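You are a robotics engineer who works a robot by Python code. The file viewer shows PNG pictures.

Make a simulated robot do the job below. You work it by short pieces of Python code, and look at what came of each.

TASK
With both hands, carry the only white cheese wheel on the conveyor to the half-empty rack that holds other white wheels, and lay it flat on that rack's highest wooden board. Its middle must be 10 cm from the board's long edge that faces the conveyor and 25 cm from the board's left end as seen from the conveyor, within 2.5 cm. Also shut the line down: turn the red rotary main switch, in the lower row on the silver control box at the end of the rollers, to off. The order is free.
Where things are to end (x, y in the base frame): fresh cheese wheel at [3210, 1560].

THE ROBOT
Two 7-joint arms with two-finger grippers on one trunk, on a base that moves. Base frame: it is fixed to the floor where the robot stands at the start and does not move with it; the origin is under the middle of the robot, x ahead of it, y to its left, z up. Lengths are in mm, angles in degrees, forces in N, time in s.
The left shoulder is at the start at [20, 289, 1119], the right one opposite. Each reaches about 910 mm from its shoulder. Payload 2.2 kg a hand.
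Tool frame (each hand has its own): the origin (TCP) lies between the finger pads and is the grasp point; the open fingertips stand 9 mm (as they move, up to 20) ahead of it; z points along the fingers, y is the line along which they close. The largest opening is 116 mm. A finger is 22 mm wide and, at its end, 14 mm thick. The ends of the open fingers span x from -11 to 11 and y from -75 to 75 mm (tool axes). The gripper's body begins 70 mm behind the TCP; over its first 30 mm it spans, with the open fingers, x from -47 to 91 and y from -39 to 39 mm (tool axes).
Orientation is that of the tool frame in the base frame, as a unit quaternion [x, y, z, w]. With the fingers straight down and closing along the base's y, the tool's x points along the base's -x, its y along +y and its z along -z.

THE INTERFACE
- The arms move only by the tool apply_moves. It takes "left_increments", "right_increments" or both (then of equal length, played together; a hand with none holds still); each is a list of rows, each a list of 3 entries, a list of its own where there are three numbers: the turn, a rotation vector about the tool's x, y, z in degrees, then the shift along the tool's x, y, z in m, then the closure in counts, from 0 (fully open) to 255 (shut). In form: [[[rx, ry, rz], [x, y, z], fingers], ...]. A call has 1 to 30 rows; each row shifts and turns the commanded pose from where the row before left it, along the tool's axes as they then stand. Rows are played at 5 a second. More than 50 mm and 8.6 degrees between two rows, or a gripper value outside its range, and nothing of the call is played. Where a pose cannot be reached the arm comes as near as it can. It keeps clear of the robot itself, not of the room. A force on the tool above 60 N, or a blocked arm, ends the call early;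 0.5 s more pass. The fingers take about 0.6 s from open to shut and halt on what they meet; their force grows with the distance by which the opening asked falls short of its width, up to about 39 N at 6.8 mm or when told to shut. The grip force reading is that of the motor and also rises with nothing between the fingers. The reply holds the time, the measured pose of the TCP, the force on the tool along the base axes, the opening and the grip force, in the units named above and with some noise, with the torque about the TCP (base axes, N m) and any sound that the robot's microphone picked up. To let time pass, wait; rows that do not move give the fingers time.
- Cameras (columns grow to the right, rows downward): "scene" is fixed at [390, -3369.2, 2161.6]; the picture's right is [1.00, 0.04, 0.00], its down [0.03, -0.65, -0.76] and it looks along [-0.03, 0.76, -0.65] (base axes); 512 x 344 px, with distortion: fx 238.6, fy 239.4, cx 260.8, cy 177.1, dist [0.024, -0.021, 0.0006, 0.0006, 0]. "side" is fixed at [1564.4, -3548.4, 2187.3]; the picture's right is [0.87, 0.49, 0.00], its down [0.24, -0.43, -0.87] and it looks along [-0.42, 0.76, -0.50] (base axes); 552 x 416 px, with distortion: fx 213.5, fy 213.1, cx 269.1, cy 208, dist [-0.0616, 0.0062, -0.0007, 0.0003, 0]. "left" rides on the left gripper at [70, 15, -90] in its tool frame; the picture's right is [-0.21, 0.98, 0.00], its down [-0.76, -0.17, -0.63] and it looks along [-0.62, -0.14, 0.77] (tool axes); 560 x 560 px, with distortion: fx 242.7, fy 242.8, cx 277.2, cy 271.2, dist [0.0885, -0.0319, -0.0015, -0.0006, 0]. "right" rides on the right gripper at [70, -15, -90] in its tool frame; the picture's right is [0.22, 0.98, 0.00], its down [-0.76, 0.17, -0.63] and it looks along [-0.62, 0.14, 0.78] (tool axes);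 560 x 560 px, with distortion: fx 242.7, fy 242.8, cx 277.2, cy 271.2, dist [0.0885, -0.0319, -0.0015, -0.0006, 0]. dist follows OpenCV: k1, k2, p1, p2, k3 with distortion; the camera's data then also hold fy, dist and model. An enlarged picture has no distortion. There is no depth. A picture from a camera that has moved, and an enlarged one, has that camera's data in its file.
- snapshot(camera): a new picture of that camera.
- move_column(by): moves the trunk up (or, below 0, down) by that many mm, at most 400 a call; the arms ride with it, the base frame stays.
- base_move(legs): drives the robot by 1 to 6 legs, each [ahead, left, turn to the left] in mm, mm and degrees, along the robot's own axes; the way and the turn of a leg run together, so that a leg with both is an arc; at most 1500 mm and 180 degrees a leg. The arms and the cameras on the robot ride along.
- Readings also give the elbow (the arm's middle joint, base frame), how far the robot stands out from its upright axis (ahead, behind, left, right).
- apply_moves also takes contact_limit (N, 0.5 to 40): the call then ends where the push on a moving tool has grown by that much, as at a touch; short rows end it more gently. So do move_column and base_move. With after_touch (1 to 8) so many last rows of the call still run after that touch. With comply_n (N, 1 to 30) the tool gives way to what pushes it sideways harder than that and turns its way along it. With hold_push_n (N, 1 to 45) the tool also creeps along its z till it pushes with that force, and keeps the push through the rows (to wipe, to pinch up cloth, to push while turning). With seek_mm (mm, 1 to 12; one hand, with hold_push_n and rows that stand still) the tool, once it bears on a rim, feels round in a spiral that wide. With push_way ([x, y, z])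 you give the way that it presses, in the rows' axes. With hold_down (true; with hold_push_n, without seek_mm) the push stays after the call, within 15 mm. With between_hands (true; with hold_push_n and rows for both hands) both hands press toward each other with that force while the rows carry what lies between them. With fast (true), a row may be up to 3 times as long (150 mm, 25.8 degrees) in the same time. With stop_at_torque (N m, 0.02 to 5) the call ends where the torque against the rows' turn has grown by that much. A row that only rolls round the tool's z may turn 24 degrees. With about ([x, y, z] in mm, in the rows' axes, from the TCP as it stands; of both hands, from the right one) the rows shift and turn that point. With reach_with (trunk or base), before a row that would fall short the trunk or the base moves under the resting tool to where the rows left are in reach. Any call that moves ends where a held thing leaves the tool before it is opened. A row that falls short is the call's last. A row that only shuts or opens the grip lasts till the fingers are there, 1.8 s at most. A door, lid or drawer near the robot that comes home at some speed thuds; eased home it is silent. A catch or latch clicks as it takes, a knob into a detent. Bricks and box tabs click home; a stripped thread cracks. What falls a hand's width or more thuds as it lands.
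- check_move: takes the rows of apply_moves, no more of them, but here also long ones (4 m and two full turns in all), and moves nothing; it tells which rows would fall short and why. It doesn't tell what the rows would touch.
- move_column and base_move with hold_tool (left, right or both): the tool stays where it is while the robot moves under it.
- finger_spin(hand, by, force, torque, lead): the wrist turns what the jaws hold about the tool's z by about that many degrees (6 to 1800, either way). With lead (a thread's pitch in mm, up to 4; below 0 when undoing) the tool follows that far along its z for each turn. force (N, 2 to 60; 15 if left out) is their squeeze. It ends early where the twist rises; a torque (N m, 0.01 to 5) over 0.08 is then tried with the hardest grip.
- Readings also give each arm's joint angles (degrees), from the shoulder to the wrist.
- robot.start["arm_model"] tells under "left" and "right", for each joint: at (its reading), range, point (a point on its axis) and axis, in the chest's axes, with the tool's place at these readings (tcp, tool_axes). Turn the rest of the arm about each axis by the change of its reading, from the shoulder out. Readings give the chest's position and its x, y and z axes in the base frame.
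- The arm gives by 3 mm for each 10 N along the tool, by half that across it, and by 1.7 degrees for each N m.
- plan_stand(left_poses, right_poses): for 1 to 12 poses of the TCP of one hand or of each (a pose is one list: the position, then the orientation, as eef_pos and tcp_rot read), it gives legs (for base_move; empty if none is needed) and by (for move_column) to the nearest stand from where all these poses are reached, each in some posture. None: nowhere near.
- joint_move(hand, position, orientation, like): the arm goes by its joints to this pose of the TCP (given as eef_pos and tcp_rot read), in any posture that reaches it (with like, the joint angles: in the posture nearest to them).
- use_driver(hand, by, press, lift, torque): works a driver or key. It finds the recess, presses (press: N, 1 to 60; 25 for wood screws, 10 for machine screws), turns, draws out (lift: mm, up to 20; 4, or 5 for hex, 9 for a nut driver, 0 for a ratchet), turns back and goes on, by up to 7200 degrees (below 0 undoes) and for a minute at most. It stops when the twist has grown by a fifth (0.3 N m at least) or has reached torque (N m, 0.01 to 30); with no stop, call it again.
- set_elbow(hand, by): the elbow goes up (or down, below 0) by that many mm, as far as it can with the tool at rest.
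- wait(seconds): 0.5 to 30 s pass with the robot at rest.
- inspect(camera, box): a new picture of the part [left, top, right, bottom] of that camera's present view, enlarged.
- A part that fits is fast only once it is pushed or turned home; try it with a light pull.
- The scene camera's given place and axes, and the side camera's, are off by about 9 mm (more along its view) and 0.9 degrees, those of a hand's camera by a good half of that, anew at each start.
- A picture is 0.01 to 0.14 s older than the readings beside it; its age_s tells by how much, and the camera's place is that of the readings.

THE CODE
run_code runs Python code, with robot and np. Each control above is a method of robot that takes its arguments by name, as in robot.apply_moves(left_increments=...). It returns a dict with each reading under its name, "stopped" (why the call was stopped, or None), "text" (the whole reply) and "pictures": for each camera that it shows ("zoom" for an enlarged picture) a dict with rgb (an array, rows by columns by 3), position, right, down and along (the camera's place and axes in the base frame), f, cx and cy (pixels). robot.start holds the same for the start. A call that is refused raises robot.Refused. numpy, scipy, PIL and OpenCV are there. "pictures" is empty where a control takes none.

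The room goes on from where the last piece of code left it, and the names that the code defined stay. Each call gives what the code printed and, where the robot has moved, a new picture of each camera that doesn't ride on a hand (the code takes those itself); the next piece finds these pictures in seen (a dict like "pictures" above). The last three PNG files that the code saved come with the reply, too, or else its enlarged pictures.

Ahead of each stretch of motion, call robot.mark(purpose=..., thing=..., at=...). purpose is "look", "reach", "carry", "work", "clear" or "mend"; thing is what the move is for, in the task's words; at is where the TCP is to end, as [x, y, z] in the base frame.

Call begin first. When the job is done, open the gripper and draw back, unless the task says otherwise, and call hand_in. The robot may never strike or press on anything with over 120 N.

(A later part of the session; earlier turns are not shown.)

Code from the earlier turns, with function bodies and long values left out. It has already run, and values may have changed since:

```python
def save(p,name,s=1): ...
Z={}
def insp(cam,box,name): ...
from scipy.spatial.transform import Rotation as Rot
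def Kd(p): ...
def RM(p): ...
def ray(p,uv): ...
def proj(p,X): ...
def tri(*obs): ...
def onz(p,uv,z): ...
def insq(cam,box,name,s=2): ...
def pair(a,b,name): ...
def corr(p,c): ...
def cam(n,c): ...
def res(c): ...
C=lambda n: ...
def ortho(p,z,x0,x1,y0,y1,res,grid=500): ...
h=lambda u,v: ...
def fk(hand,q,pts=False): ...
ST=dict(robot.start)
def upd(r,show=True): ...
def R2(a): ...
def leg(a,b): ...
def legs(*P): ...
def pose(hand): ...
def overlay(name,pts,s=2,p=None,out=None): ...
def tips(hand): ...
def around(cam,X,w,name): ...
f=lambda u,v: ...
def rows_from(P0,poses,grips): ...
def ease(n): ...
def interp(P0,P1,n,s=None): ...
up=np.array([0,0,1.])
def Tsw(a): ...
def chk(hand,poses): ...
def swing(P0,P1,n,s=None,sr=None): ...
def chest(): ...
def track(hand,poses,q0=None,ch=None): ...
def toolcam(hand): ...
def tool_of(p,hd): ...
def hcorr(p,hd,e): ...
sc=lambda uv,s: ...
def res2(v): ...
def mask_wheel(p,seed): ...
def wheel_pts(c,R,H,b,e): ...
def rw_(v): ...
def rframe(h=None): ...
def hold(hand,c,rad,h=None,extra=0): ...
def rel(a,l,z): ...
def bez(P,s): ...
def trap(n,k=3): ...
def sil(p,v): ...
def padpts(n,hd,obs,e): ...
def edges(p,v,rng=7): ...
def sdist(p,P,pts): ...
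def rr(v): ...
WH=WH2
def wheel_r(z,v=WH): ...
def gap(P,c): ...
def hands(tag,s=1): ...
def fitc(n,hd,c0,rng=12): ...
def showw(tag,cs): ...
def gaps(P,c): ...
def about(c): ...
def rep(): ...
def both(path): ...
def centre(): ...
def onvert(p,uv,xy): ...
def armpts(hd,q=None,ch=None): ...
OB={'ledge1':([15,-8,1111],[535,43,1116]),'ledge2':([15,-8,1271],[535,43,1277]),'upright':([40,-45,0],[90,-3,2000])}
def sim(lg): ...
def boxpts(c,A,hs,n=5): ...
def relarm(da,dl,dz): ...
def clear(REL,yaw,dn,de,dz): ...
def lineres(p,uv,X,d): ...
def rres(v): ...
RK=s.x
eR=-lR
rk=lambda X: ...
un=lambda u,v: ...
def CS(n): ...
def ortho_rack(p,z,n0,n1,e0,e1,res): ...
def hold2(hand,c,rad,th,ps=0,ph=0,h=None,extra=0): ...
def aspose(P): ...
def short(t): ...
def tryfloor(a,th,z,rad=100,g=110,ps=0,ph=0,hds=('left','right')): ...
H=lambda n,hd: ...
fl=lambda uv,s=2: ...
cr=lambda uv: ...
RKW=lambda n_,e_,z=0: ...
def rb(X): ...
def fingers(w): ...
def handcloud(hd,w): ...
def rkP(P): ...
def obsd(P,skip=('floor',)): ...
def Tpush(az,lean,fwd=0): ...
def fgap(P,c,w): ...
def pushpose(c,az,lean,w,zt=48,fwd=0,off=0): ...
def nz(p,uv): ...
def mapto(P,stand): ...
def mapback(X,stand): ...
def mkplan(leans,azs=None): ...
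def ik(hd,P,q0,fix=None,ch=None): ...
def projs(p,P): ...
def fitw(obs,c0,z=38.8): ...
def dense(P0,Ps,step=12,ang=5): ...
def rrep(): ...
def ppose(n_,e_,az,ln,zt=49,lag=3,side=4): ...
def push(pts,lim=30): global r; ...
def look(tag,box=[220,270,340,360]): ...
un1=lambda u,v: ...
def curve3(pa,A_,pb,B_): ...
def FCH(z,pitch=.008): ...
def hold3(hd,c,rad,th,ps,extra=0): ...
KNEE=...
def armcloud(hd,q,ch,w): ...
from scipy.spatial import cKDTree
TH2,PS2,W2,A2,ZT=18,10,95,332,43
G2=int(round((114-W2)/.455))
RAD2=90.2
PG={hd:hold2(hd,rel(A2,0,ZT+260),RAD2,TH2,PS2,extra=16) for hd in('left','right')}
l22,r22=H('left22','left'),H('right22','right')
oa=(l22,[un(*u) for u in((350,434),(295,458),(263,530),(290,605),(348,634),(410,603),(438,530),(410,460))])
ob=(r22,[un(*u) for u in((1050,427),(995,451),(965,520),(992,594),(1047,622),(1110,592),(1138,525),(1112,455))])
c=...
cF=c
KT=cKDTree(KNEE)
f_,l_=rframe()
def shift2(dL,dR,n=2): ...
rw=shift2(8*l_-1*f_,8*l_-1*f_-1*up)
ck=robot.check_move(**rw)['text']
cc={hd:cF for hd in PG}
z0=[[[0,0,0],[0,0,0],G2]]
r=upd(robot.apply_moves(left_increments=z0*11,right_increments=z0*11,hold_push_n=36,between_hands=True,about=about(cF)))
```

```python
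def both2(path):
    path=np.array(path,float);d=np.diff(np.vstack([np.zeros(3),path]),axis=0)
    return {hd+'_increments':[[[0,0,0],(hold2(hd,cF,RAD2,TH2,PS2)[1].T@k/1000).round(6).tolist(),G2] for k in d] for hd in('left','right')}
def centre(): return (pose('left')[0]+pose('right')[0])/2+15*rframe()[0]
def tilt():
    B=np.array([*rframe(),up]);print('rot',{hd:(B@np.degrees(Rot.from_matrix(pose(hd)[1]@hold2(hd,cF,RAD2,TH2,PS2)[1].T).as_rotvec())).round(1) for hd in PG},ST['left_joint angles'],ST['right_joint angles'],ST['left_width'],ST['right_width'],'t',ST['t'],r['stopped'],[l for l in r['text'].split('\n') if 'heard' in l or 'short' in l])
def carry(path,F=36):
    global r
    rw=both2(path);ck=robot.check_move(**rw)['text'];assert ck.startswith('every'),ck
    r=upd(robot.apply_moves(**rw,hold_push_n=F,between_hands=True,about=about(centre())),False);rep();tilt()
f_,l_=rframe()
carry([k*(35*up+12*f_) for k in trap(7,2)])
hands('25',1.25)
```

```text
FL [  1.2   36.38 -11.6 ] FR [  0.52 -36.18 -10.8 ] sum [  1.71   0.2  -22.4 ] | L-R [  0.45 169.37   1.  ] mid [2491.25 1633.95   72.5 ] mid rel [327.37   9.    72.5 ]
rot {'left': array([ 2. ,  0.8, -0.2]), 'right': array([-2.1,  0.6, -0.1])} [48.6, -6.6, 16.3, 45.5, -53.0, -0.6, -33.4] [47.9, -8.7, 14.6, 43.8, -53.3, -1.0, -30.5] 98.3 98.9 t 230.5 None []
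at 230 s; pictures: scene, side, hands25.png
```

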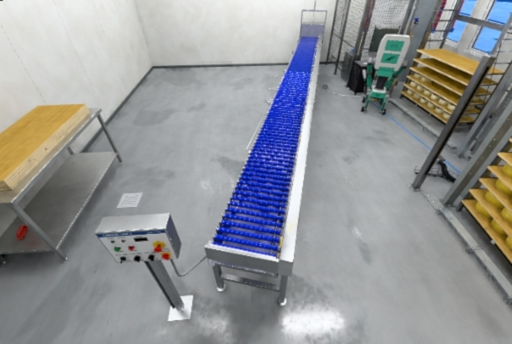

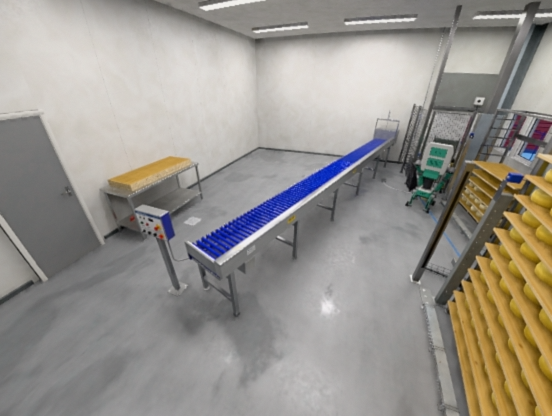

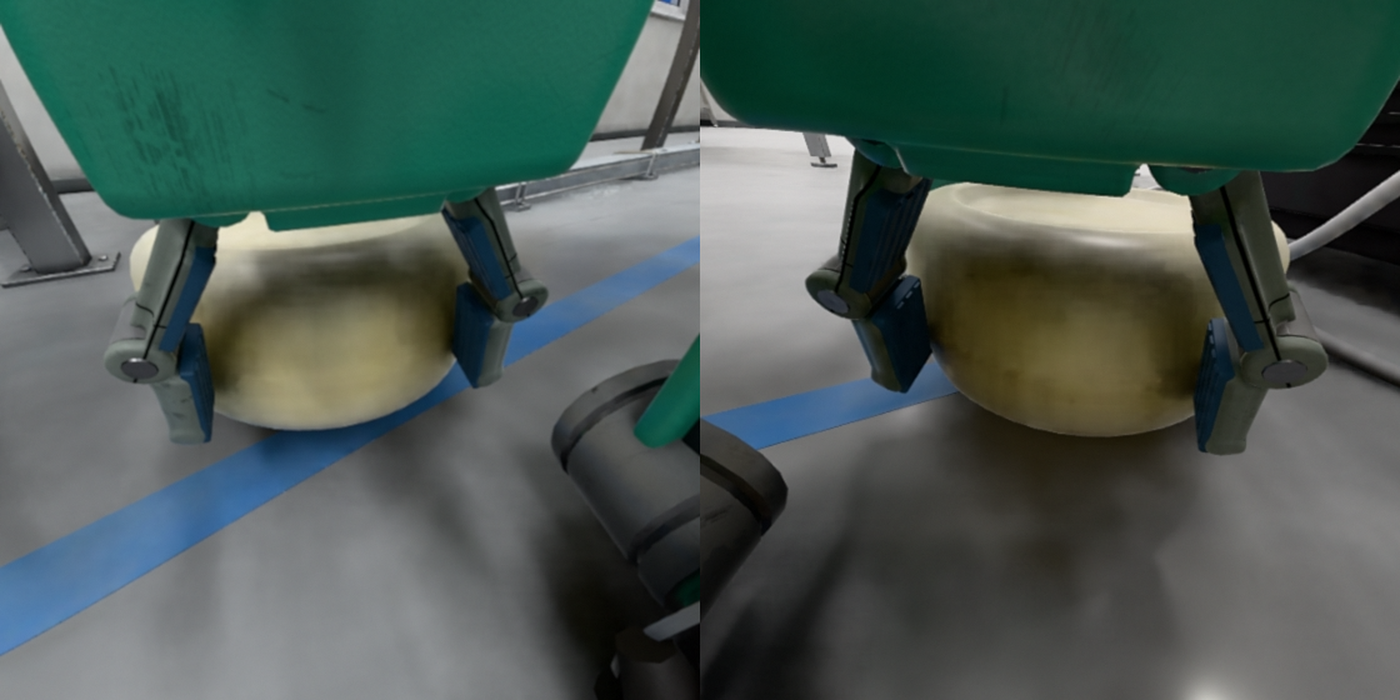

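```python
YAW=6.3;hS=RK[3]+YAW;fS,lSS=rframe(hS);standF=RKW(100,256)-704*fS-5*lSS;print(rk(standF))
s1=standF-150*fS
lg=legs((s1[0],s1[1],hS));tr=sim(lg);print(lg)
cl=np.array([rb(x) for x in np.vstack([wheel_pts(centre(),*WH[3:])[::3]]+[pose(hd)[0]+handcloud(hd,98)[::9]@pose(hd)[1].T for hd in PG])]+[[278,-225,30],[278,225,30]])
dd=obsd(np.vstack([np.c_[x[:2]+cl[:,:2]@R2(x[2]).T,cl[:,2]] for x in tr]));print(dd);assert dd[0][0]>25
robot.mark(purpose='carry',thing='white cheese wheel',at=[3210,1560,1012])
r=upd(robot.base_move(legs=lg),False);rep();tilt();print(ST['robot x, y, heading'],rk(np.r_[ST['robot x, y, heading'][:2],0]))
hands('26',1.25)
```

```text
[-599.2   338.22    0.  ]
[[-22.1, -17.9, -55.64]]
[(39, 'rail'), (317, 'plate')]
FL [  1.72  36.65 -10.7 ] FR [ -1.56 -36.49 -11.2 ] sum [  0.16   0.16 -21.9 ] | L-R [  1.71 169.31   1.1 ] mid [2710.05 1398.75   72.95] mid rel [328.92   6.2   72.95]
rot {'left': array([ 1.8,  0.7, -0.7]), 'right': array([-2. ,  0.5, -0.7])} [48.5, -6.3, 16.8, 45.4, -53.3, -0.7, -33.6] [48.0, -8.8, 14.3, 43.9, -53.1, -0.8, -30.3] 98.3 98.9 t 233.2 None []
[2400.1, 1288.5, 18.5] [-751.73  356.18    0.  ]
at 233 s; pictures: scene, side, hands26.png
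```

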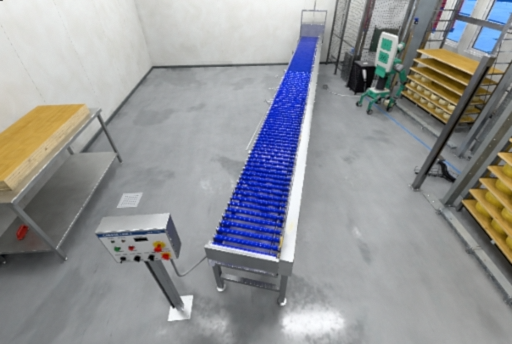

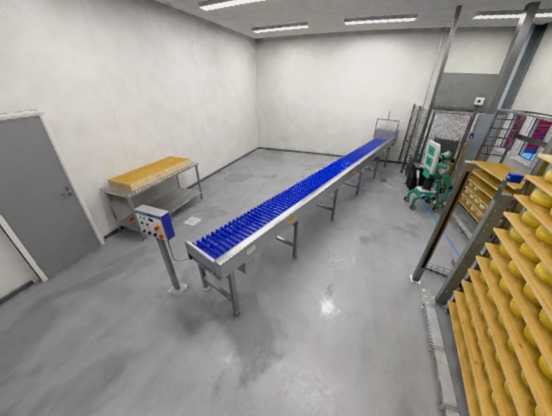

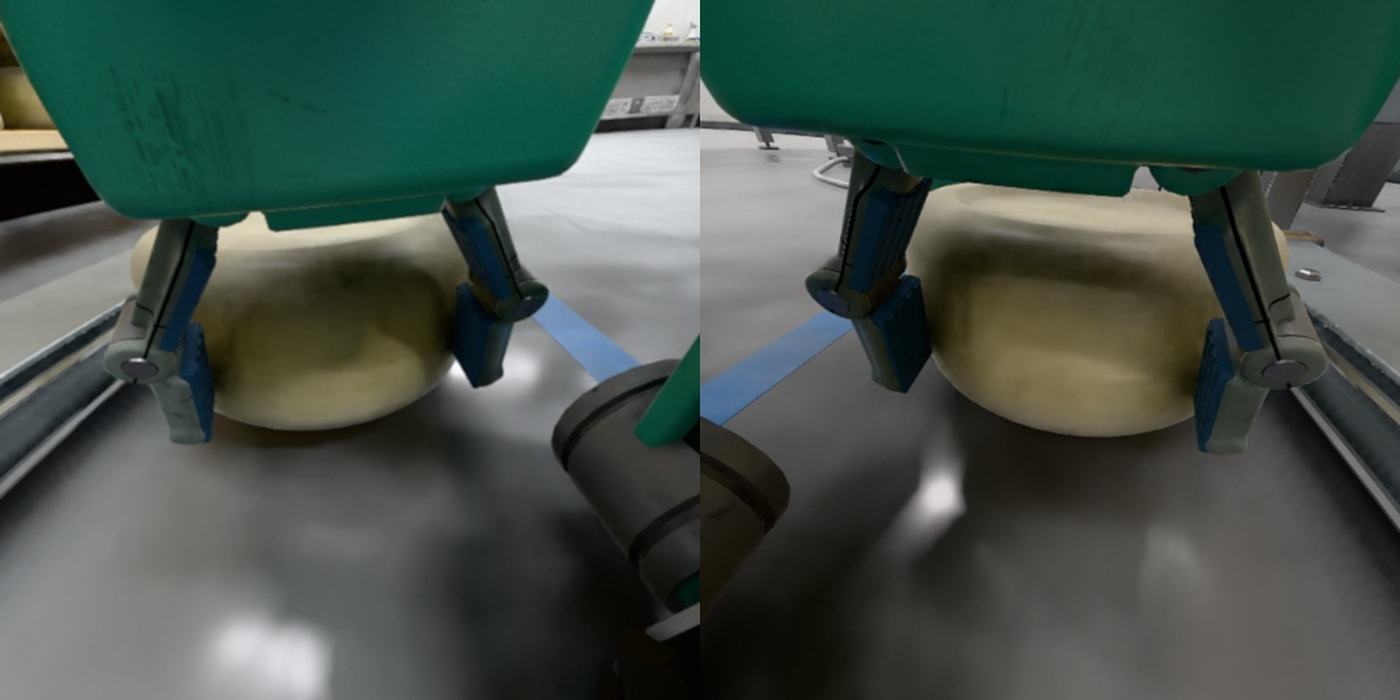

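```python
r=upd(robot.move_column(by=50),False);rep();tilt()
def held(): 
    f_,l_=rframe();return np.array(ST['left_force'])@l_>26 and np.array(ST['right_force'])@l_<-26 and ST['left_force'][2]+ST['right_force'][2]<-17
assert held()
hd_=np.degrees(np.arctan2(ST['chest axes'][0][1],ST['chest axes'][0][0]));print(hd_,ST['robot x, y, heading'])
f_,l_=rframe(hd_)
carry([k*(8*up+22*f_) for k in(.3,.7,1)]);assert held()
standF=RKW(100,256)-706*f_-7*l_;d=standF-np.r_[ST['robot x, y, heading'][:2],0];lg=[[round(float(d@f_),1),round(float(d@l_),1),0]]
print(lg,'tyre to rail',obsd(np.array([standF+274*f_+s_*l_+30*up for s_ in(-222,170,222)])))
r=upd(robot.base_move(legs=lg),False);rep();tilt();print(ST['robot x, y, heading'],rk(np.r_[ST['robot x, y, heading'][:2],0]),rk(centre()))
hands('27',1.25);insq('scene',[372,75,422,115],'f6_s');
```

```text
FL [  0.61  36.18 -10.7 ] FR [ -0.52 -35.89 -10.7 ] sum [  0.1    0.28 -21.4 ] | L-R [  0.7  170.07   0.6 ] mid [2709.85 1398.45  122.3 ] mid rel [328.63   5.98 122.3 ]
rot {'left': array([ 1.7,  0.7, -0.4]), 'right': array([-2.2,  0.6, -0.7])} [48.5, -6.4, 16.6, 45.4, -52.1, -0.5, -34.7] [47.9, -8.8, 14.3, 43.9, -58.0, -0.9, -25.4] 98.3 98.9 t 234.4 None []
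18.08344538304866 [2400.1, 1288.5, 18.5]
FL [  0.77  35.07 -10.9 ] FR [ -0.99 -34.47 -11.9 ] sum [ -0.22   0.6  -22.8 ] | L-R [  1.23 167.88  -1.1 ] mid [2731.45 1405.7   130.25] mid rel [351.38   5.91 130.25]
rot {'left': array([ 1.7,  0.7, -0.4]), 'right': array([-2.2,  0.5, -0.5])} [48.8, -3.8, 24.0, 43.8, -54.9, -4.9, -38.7] [48.0, -5.4, 24.1, 42.0, -61.4, -6.1, -31.4] 98.3 98.9 t 235.5 None []
[[151.6, -7.4, 0]] tyre to rail [(24, 'rail'), (294, 'plate')]
FL [  0.87  35.49 -10.9 ] FR [ -0.02 -35.13 -10.7 ] sum [  0.85   0.35 -21.6 ] | L-R [  1.64 168.53   0.7 ] mid [2878.8  1445.55  129.15] mid rel [351.61   4.85 129.15]
rot {'left': array([ 1.7,  0.5, -0. ]), 'right': array([-2. ,  0.5, -0.3])} [48.8, -3.8, 23.8, 43.9, -54.9, -4.8, -38.6] [48.0, -5.5, 24.0, 42.1, -61.4, -6.0, -31.4] 98.3 98.9 t 237.1 None []
[2546.1, 1331.7, 18.1] [-600.08  342.58    0.  ] [-236.58  294.72  129.15]
at 237 s; pictures: scene, side, hands27.png, f6_s.png
```

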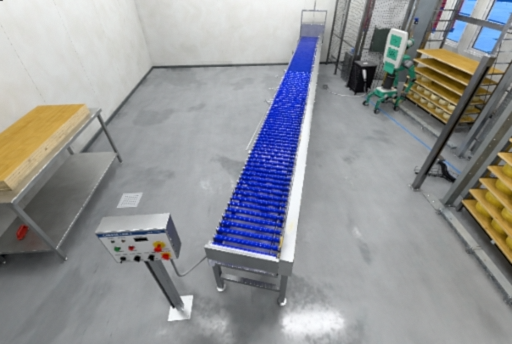

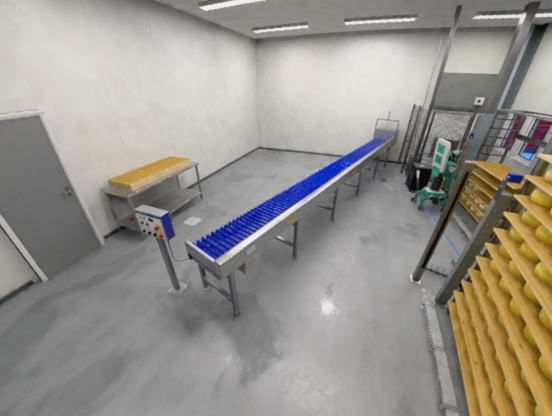

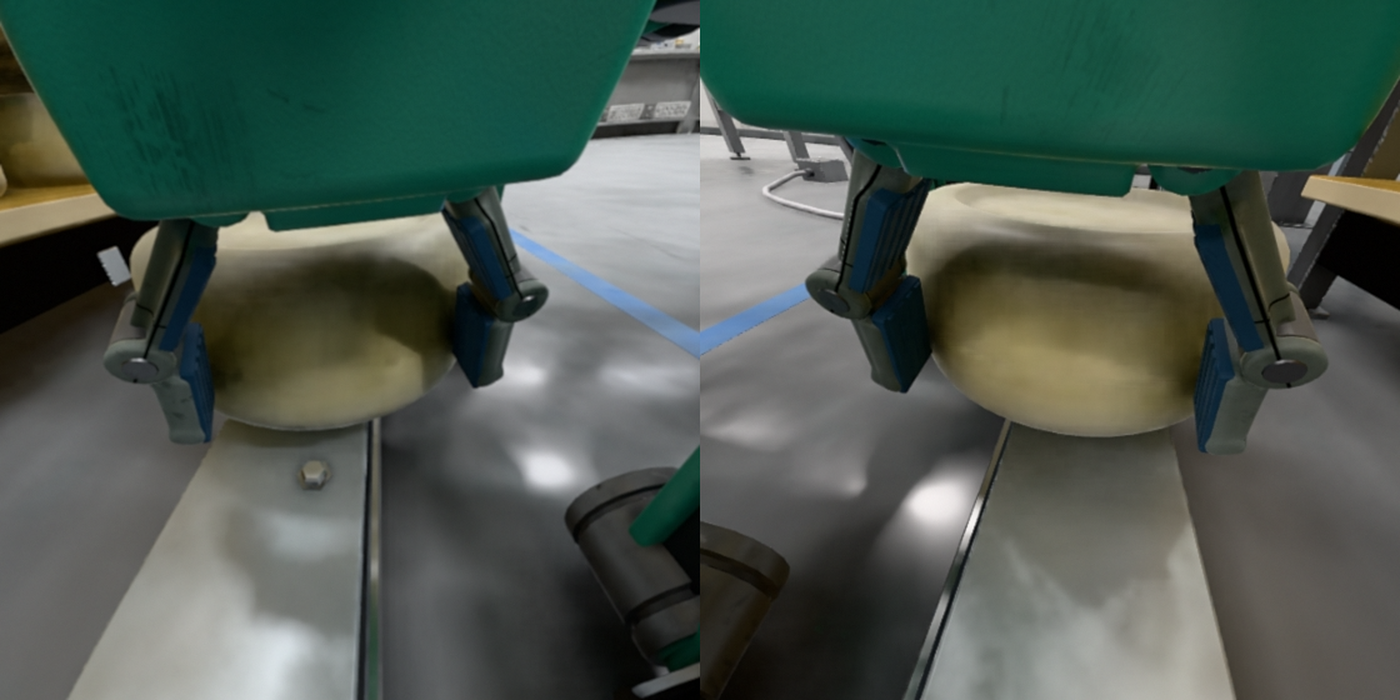

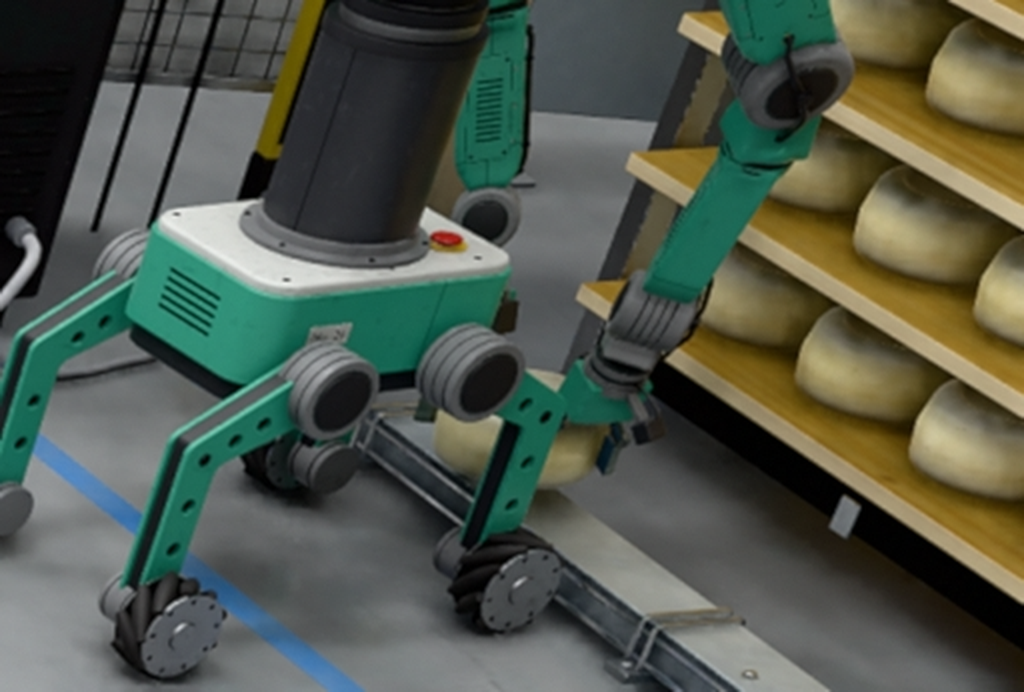

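```python
f_,l_=rframe();c0=rb(centre());print(c0,rb(RKW(99,252)))
def relp(p_): return (p_[0]-c0[0])*f_+(p_[1]-c0[1])*l_+(p_[2]-c0[2])*up
for COL in(350,400):
    W_=[(400,3,145),(440,0,172),(472,-3,200)]+[(472,-8,z) for z in np.linspace(260,1050-COL,8)]+[(540,-12,1050-COL),(620,-15,1048-COL),(690,-12,1040-COL),(702,8,1020-COL),(702,8,1005-COL)]
    D=[relp(p_) for p_ in W_];print(COL,robot.check_move(**both2(D))['text'])
    cp,cR=chest()
    for hd in PG:
        X,T=fk(hd,ST[hd+'_joint angles']);Q=track(hd,[(cp+cR@X+d,cR@T) for d in D])
        if hd=='left' or COL==350: print(Q.round()[[2,3,4,5,6,8,10,12,14]])
        if hd=='left':
            for i in(10,11,12,13,14,15):
                A=armpts('left',Q[i,:7]);c=centre()+D[i];RL={k:np.stack([(v-c)@f_,(v-c)@l_,v[:,2]-c[2]+1],1) for k,v in A.items()};k_=rk(c)
                print('   ',k_.round()[:2],W_[i][2]+COL,clear(RL,6.7,k_[0]-100,k_[1]-250,max(0,W_[i][2]+COL-1013)),'elbow',rk(cp+cR@fk(hd,Q[i],True)[2][3]).round()[:2])
```

```text
[366.61   4.85 129.15] [704.88   7.88   0.  ]
350 every row is in reach
[[ 56.  -0.  39.  42. -54. -19. -49.   0.]
 [ 70.  -0.  28.  62. -59. -12. -32.   0.]
 [ 83.  -2.  22.  76. -59.  -7. -22.   0.]
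 [ 93.  -3.  21.  87. -58.  -5. -18.   0.]
 [103.  -2.  22.  95. -57.  -7. -17.   0.]
 [118.   6.  30. 106. -54. -17. -18.   0.]
 [130.  14.  40. 110. -48. -32. -22.   0.]
 [114.  11.  48.  75. -42. -51. -40.   0.]
 [101.   5.  51.  46. -40. -63. -55.   0.]]
    [-130.  295.] 1050.0 {'fore': (185, 'ledge2'), 'wrist': (167, 'ledge2'), 'cam': (177, 'ledge1')} elbow [-332.  -49.]
    [-62. 291.] 1050 {'fore': (127, 'ledge2'), 'wrist': (111, 'ledge2'), 'cam': (111, 'ledge1')} elbow [-308.  -50.]
    [ 17. 285.] 1048 {'fore': (69, 'ledge2'), 'wrist': (61, 'ledge2'), 'cam': (40, 'ledge1')} elbow [-280.  -32.]
    [ 87. 273.] 1040 {'fore': (31, 'ledge2'), 'wrist': (42, 'ledge2'), 'cam': (21, 'ledge1')} elbow [-257.    7.]
    [ 96. 252.] 1020 {'fore': (10, 'ledge2'), 'wrist': (35, 'ledge2'), 'cam': (9, 'ledge1')} elbow [-254.    4.]
    [ 96. 252.] 1005 {'fore': (13, 'ledge2'), 'wrist': (41, 'ledge2'), 'cam': (13, 'ledge1')} elbow [-253.    5.]
[[ 56.   0.  41.  42. -60. -20. -46.   0.]
 [ 70.   1.  30.  63. -65. -13. -27.   0.]
 [ 83.  -1.  23.  77. -67.  -8. -16.   0.]
 [ 93.  -2.  21.  87. -66.  -6. -11.   0.]
 [102.  -0.  23.  96. -65.  -7. -11.   0.]
 [117.   9.  31. 107. -61. -19. -14.   0.]
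 [129.  17.  41. 111. -53. -34. -19.   0.]
 [113.  15.  49.  77. -46. -52. -40.   0.]
 [100.   3.  53.  43. -43. -64. -53.   0.]]
400 every row is in reach
[[ 56.  -0.  39.  42. -54. -19. -49.   0.]
 [ 70.  -0.  28.  62. -59. -12. -32.   0.]
 [ 81.  -2.  23.  74. -59.  -8. -23.   0.]
 [ 91.  -3.  21.  84. -58.  -6. -19.   0.]
 [ 99.  -3.  21.  92. -57.  -6. -18.   0.]
 [114.   3.  27. 104. -55. -13. -18.   0.]
 [126.  11.  36. 110. -50. -26. -21.   0.]
 [109.  10.  46.  74. -45. -47. -40.   0.]
 [ 96.   4.  51.  43. -42. -60. -56.   0.]]
    [-130.  295.] 1050.0 {'fore': (184, 'ledge2'), 'wrist': (167, 'ledge2'), 'cam': (177, 'ledge1')} elbow [-312.  -32.]
    [-62. 291.] 1050 {'fore': (126, 'ledge2'), 'wrist': (111, 'ledge2'), 'cam': (111, 'ledge1')} elbow [-293.  -43.]
    [ 17. 285.] 1048 {'fore': (69, 'ledge2'), 'wrist': (60, 'ledge2'), 'cam': (40, 'ledge1')} elbow [-270.  -29.]
    [ 87. 273.] 1040 {'fore': (32, 'ledge2'), 'wrist': (42, 'ledge2'), 'cam': (21, 'ledge1')} elbow [-252.   10.]
    [ 96. 252.] 1020 {'fore': (10, 'ledge2'), 'wrist': (35, 'ledge2'), 'cam': (9, 'ledge1')} elbow [-250.    9.]
    [ 96. 252.] 1005 {'fore': (12, 'ledge2'), 'wrist': (41, 'ledge2'), 'cam': (13, 'ledge1')} elbow [-250.   11.]
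at 237 s; pictures: scene, side
```

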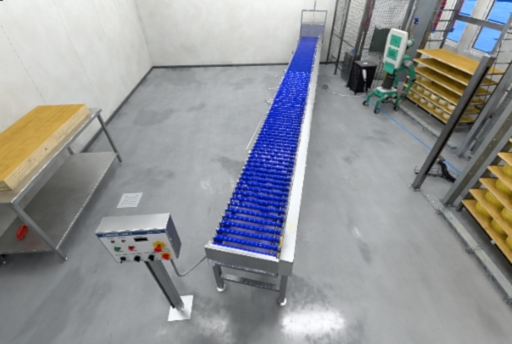

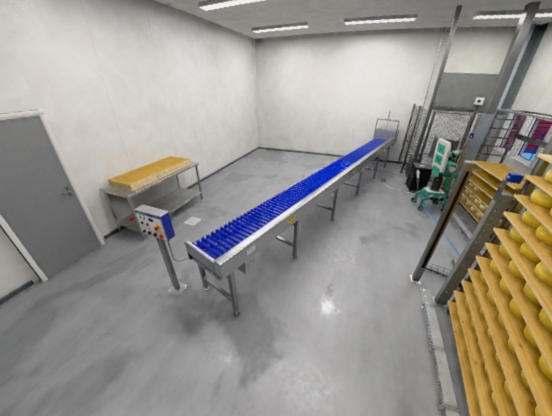

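```python
def along(pts,step,k=3):
    pts=np.array(pts,float);L=np.r_[0,np.cumsum(np.linalg.norm(np.diff(pts,axis=0),axis=1))];n=min(30,int(np.ceil(L[-1]/step))+k)
    return [np.array([np.interp(s_*L[-1],L,pts[:,i]) for i in range(3)]) for s_ in trap(n,k)]
curve=[bez([np.zeros(3),relp((440,0,170)),relp((470,-3,190)),relp((470,-5,270))],k) for k in np.linspace(0,1,30)]+[relp((470,-7,420))]
carry(along(curve,17));print(rk(centre()));assert held()
carry(along([np.zeros(3),282*up],22));print(rk(centre()));assert held()
hands('28',1.25)
```

```text
FL [-0.4 35.8 -9.9] FR [ -0.1  -37.32 -11.1 ] sum [ -0.5   -1.52 -21.  ] | L-R [  1.   169.48   0.6 ] mid [2978.35 1466.    420.5 ] mid rel [452.93  -6.54 420.5 ]
rot {'left': array([ 1.9,  0.9, -0.3]), 'right': array([-2.1,  0.6, -0.5])} [99.4, -4.3, 19.6, 92.4, -47.3, -4.3, -26.4] [99.7, -4.0, 18.6, 93.5, -53.1, -3.1, -20.2] 98.3 98.9 t 242.2 None []
[-134.95  294.27  420.5 ]
FL [ -0.69  37.47 -10.8 ] FR [  0.12 -37.28 -11.  ] sum [ -0.57   0.19 -21.8 ] | L-R [  2.52 169.61   0.8 ] mid [2979.05 1466.6   702.1 ] mid rel [453.78  -6.19 702.1 ]
rot {'left': array([ 1.7,  1. , -0.4]), 'right': array([-1.9,  0.8, -0.7])} [133.0, 11.4, 35.7, 111.2, -39.0, -29.0, -29.0] [132.7, 13.3, 36.4, 112.4, -43.5, -29.5, -24.9] 98.3 98.9 t 245.8 None []
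[-134.15  293.82  702.1 ]
at 246 s; pictures: scene, side, hands28.png
```

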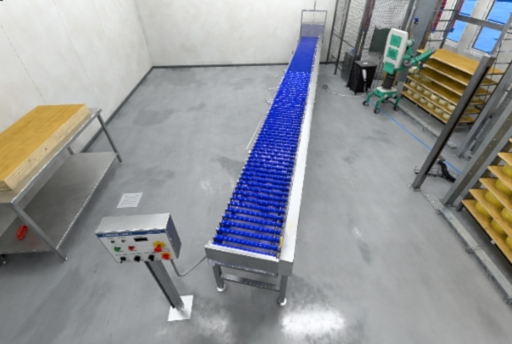

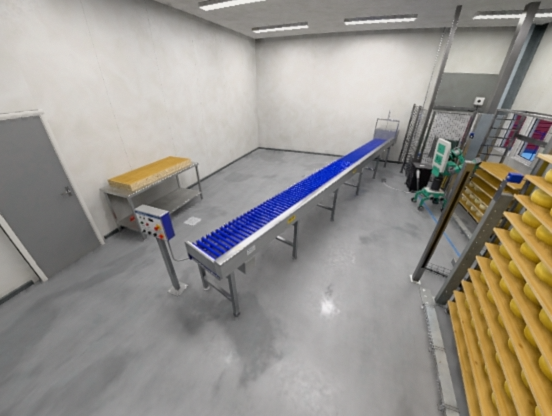

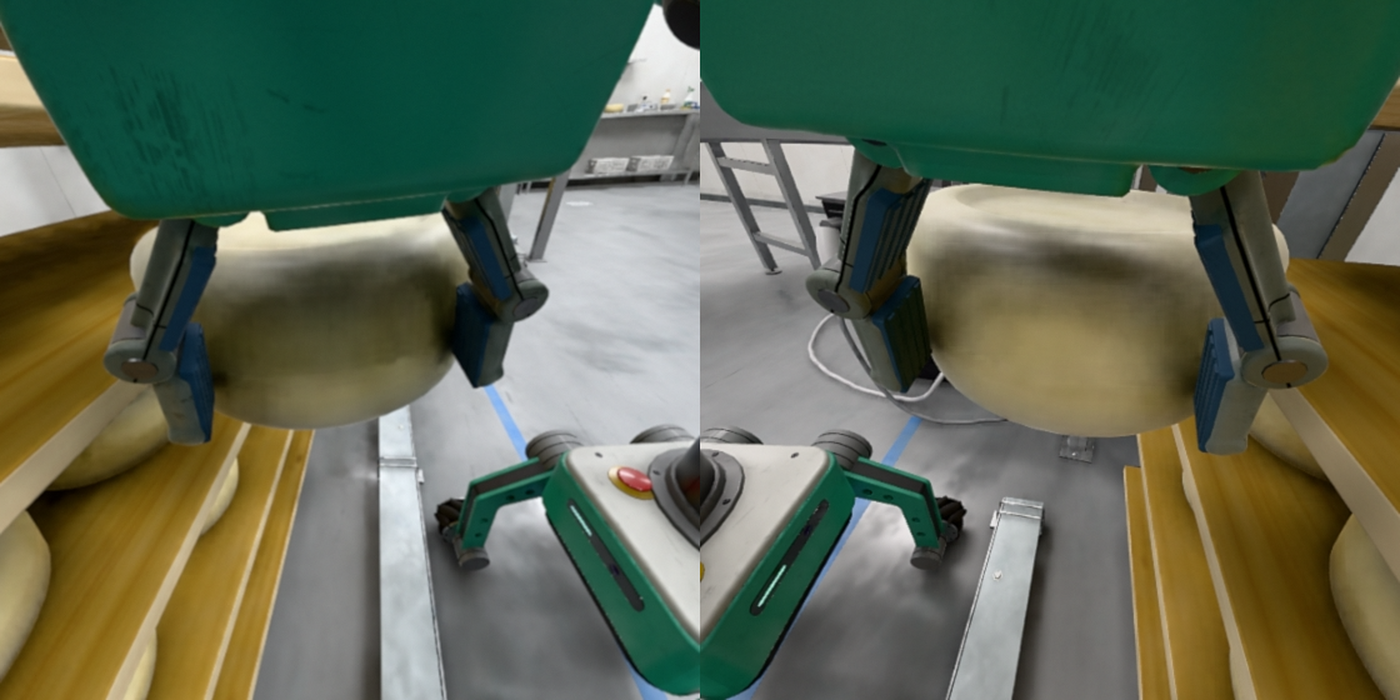

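```python
r=upd(robot.move_column(by=348),False);rep();tilt();print(rk(centre()))
hands('29',1.25)
r10,l10=H('right10','right'),H('left10','left')
print('corner',rk(onz(r10,un(1023,296),973)),'end',rk(onz(r10,un(1240,311),973)),'front',rk(onz(r10,un(806,698),973)),rk(onz(l10,un(495,698),973)),rk(onz(l10,un(425,345),973)))
X,e=tri((r10,un(1023,296)),(CS('rack2_s'),sc((288,208),2)),(C('rack2_d'),sc((199,530),2)));print(rk(X),e)
im=np.asarray(Z['right10']['rgb'])[::-1,::-1][130:280,160:560];save({'rgb':im},'crop.png',3.4)
```

```text
FL [ -0.75  36.96 -10.7 ] FR [  0.28 -37.44 -11.5 ] sum [ -0.47  -0.48 -22.2 ] | L-R [  1.82 169.73  -0.2 ] mid [2979.1  1466.95 1049.1 ] mid rel [ 453.84   -5.84 1049.1 ]
rot {'left': array([ 1.5,  1. , -0.5]), 'right': array([-2. ,  0.9, -0.7])} [133.1, 11.4, 35.7, 111.5, -39.1, -28.7, -28.8] [132.8, 13.2, 36.2, 112.7, -43.4, -29.2, -24.8] 98.3 98.9 t 250.3 None []
[-134.03  293.49 1049.1 ]
corner [ -0.36   6.97 973.  ] end [316.57  -5.59 973.  ] front [  4.49 417.77 973.  ] [ -2.87 148.   973.  ] [ -3.65 404.96 973.  ]
[ -1.62  -0.46 971.82] [1.1, 1.9, 0.9]
at 250 s; pictures: scene, side, hands29.png, crop.png
```

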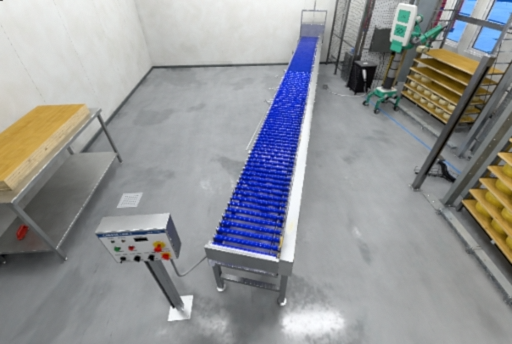

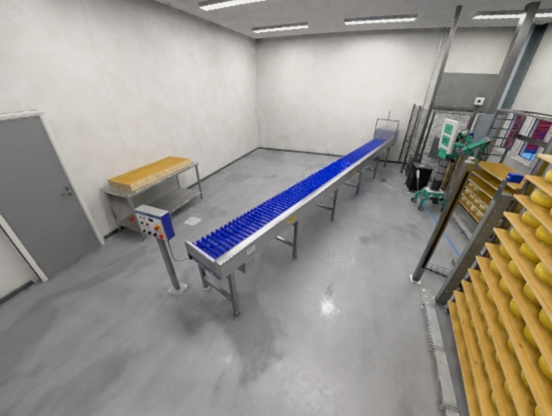

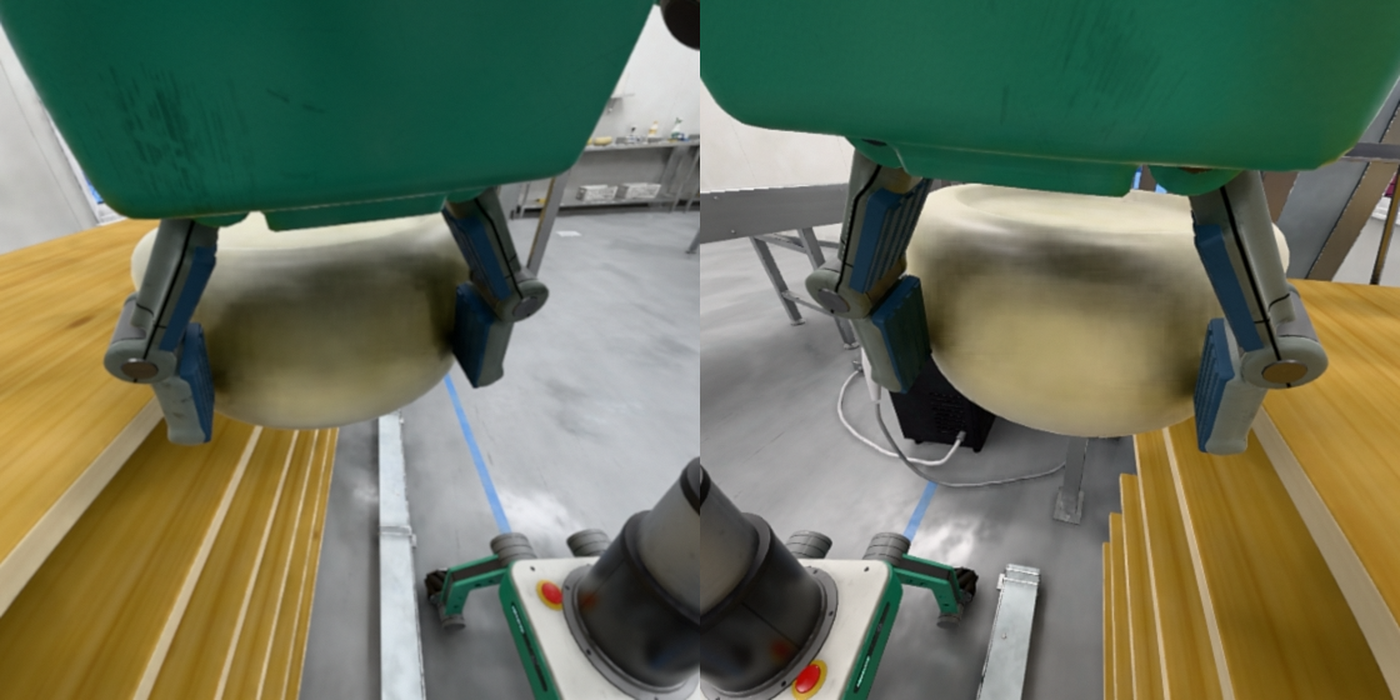

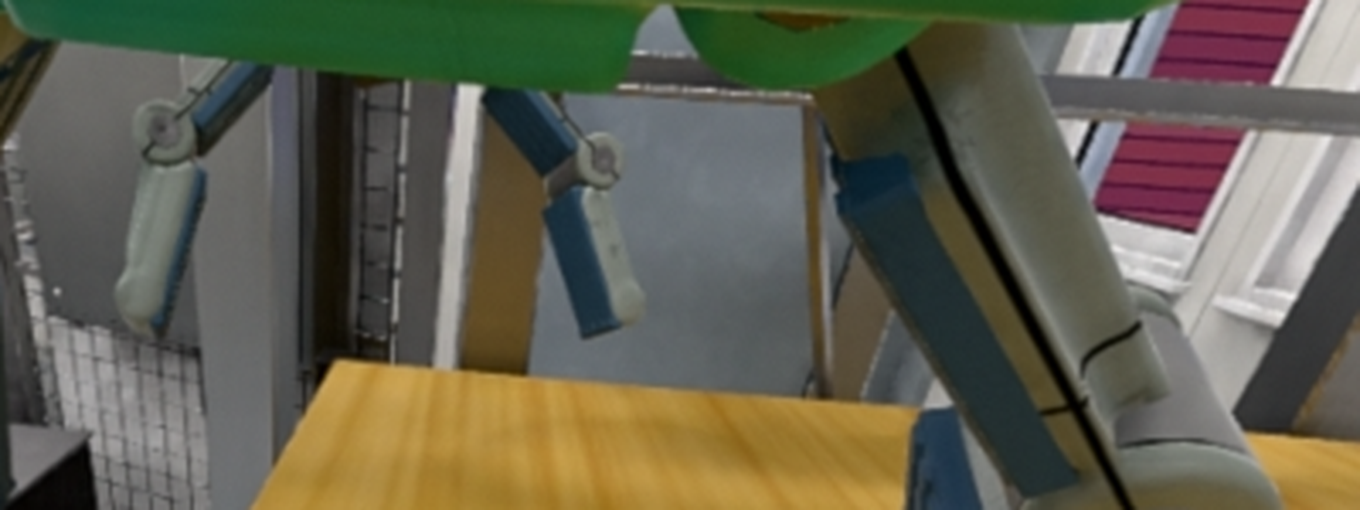

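```python
assert held();c=centre()
curve=[bez([np.zeros(3),RKW(20,286,1052)-c,RKW(88,278,1050)-c,RKW(96,266,1032)-c],k) for k in np.linspace(0,1,40)]
carry(along(curve,17));print(rk(centre()))
def lclear(d=np.zeros(3)):
    A=armpts('left');o={}
    for k,v in A.items():
        Q=rkP(v+d);o[k]=min((round(float(np.linalg.norm(np.maximum(0,np.maximum(np.array(lo)-Q,Q-np.array(hi))),axis=1).min())),n) for n,(lo,hi) in OB.items())
    return o
print(lclear())
hands('30',1.25);around('side',centre()+90*up-100*eR,40,'k13_d');around('scene',centre()+90*up-100*eR,46,'k13_s');
```

```text
FL [ -0.31  36.4  -11.9 ] FR [  1.47 -35.73 -11.2 ] sum [  1.17   0.67 -23.1 ] | L-R [  3.15 170.56   0.9 ] mid [3204.2  1540.25 1033.15] mid rel [ 690.58   -6.1  1033.15]
rot {'left': array([ 1.5,  0.7, -0.5]), 'right': array([-1.8,  0.4, -0.6])} [104.4, 2.3, 44.5, 45.6, -32.0, -61.7, -56.2] [105.0, 4.2, 45.9, 48.5, -34.8, -60.6, -54.0] 98.3 98.9 t 254.2 None []
[ 101.1   265.95 1033.15]
{'fore': (22, 'ledge2'), 'wrist': (38, 'ledge2'), 'cam': (15, 'ledge1'), 'body': (76, 'ledge1')}
at 254 s; pictures: scene, side, hands30.png, k13_d.png, k13_s.png
```

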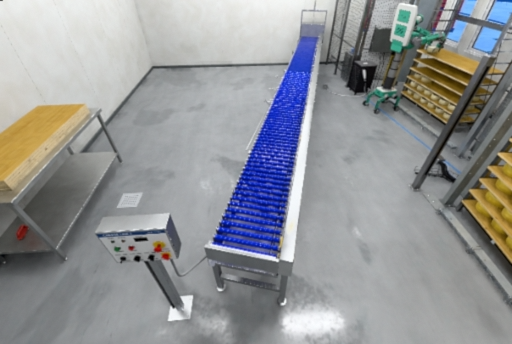

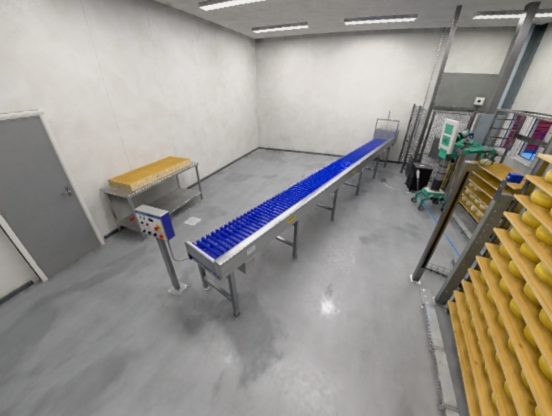

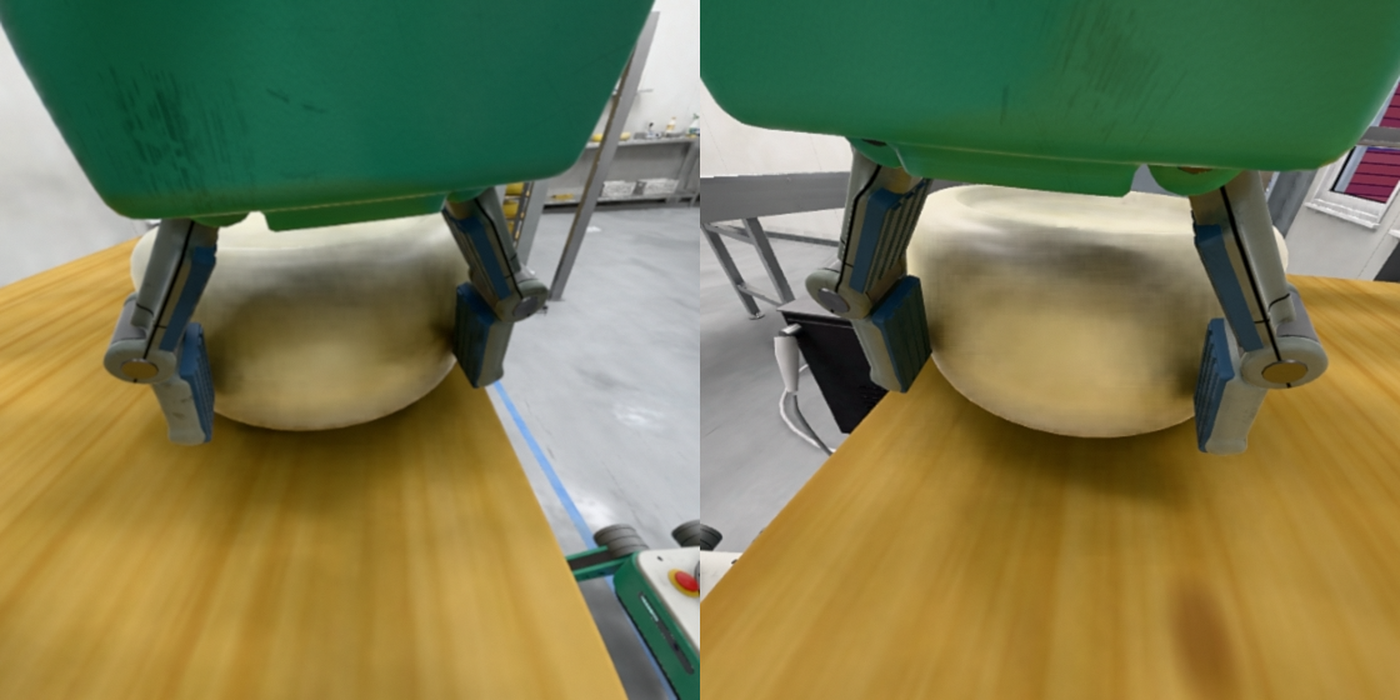

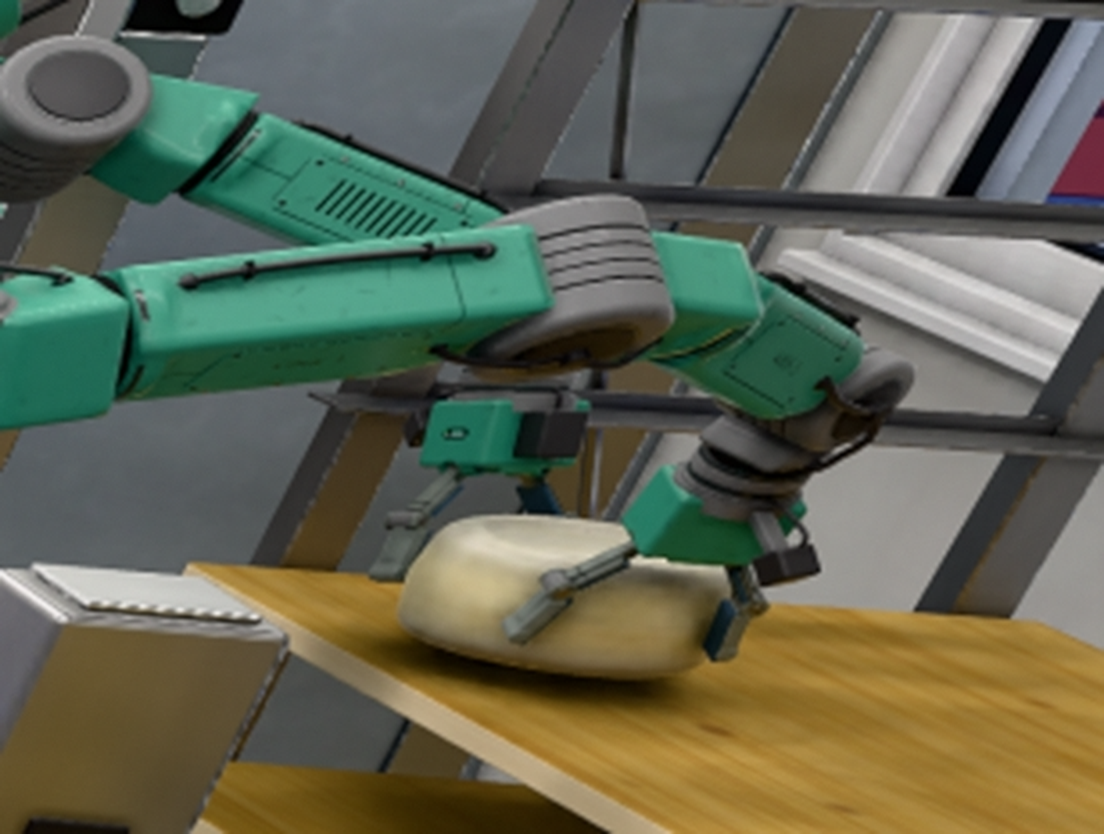

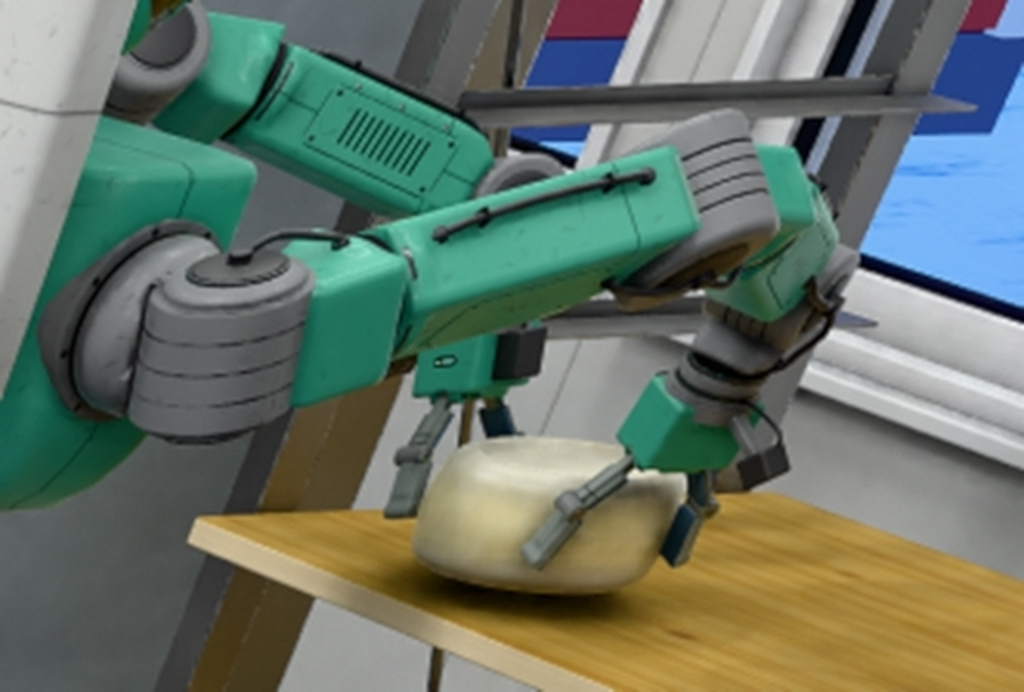

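```python
l30,r30=H('left30','left'),H('right30','right')
print('front edge',[rk(onz(p_,un(*u),973)).round(1)[:2] for p_,u in((l30,(484,388)),(l30,(627,699)),(r30,(701,598)),(r30,(890,392)))])
c=(centre()+(tool_of(Z['left30'],'left')[0]+tool_of(Z['right30'],'right')[0])/2+15*f_)/2;print(rk(c))
d=RKW(99,254,c[2])-c
path=[.1*d-3*up,.35*d-8*up,.7*d-12*up,.95*d-15*up,d-18*up,d-21*up,d-23.5*up,d-25.5*up,d-25.5*up]
print([min(lclear(p_).values())[0] for p_ in path])
carry(path,F=34);print(rk(centre()))
hands('31',1.25);around('side',centre()+90*up-100*eR,40,'k14_d');
```

```text
front edge [array([ -2.7, 247.5]), array([ -3. , 113.8]), array([ -2.4, 412.3]), array([ -1.2, 311.7])]
[ 101.75  266.34 1033.37]
[15, 15, 14, 12, 13, 15, 17, 18, 18]
FL [-1.74 32.34  2.7 ] FR [ -1.26 -33.46   0.6 ] sum [-3.   -1.12  3.3 ] | L-R [  0.59 169.19   2.3 ] mid [3198.3  1551.1  1014.55] mid rel [ 688.44    6.02 1014.55]
rot {'left': array([ 0.9,  0. , -0.2]), 'right': array([-1.3, -0.1, -0.6])} [103.1, 3.8, 44.0, 46.7, -32.0, -59.3, -57.4] [102.6, 2.7, 45.7, 46.6, -34.5, -59.1, -54.4] 98.3 99.1 t 256.4 None []
[  97.45  254.15 1014.55]
at 256 s; pictures: scene, side, hands31.png, k14_d.png
```

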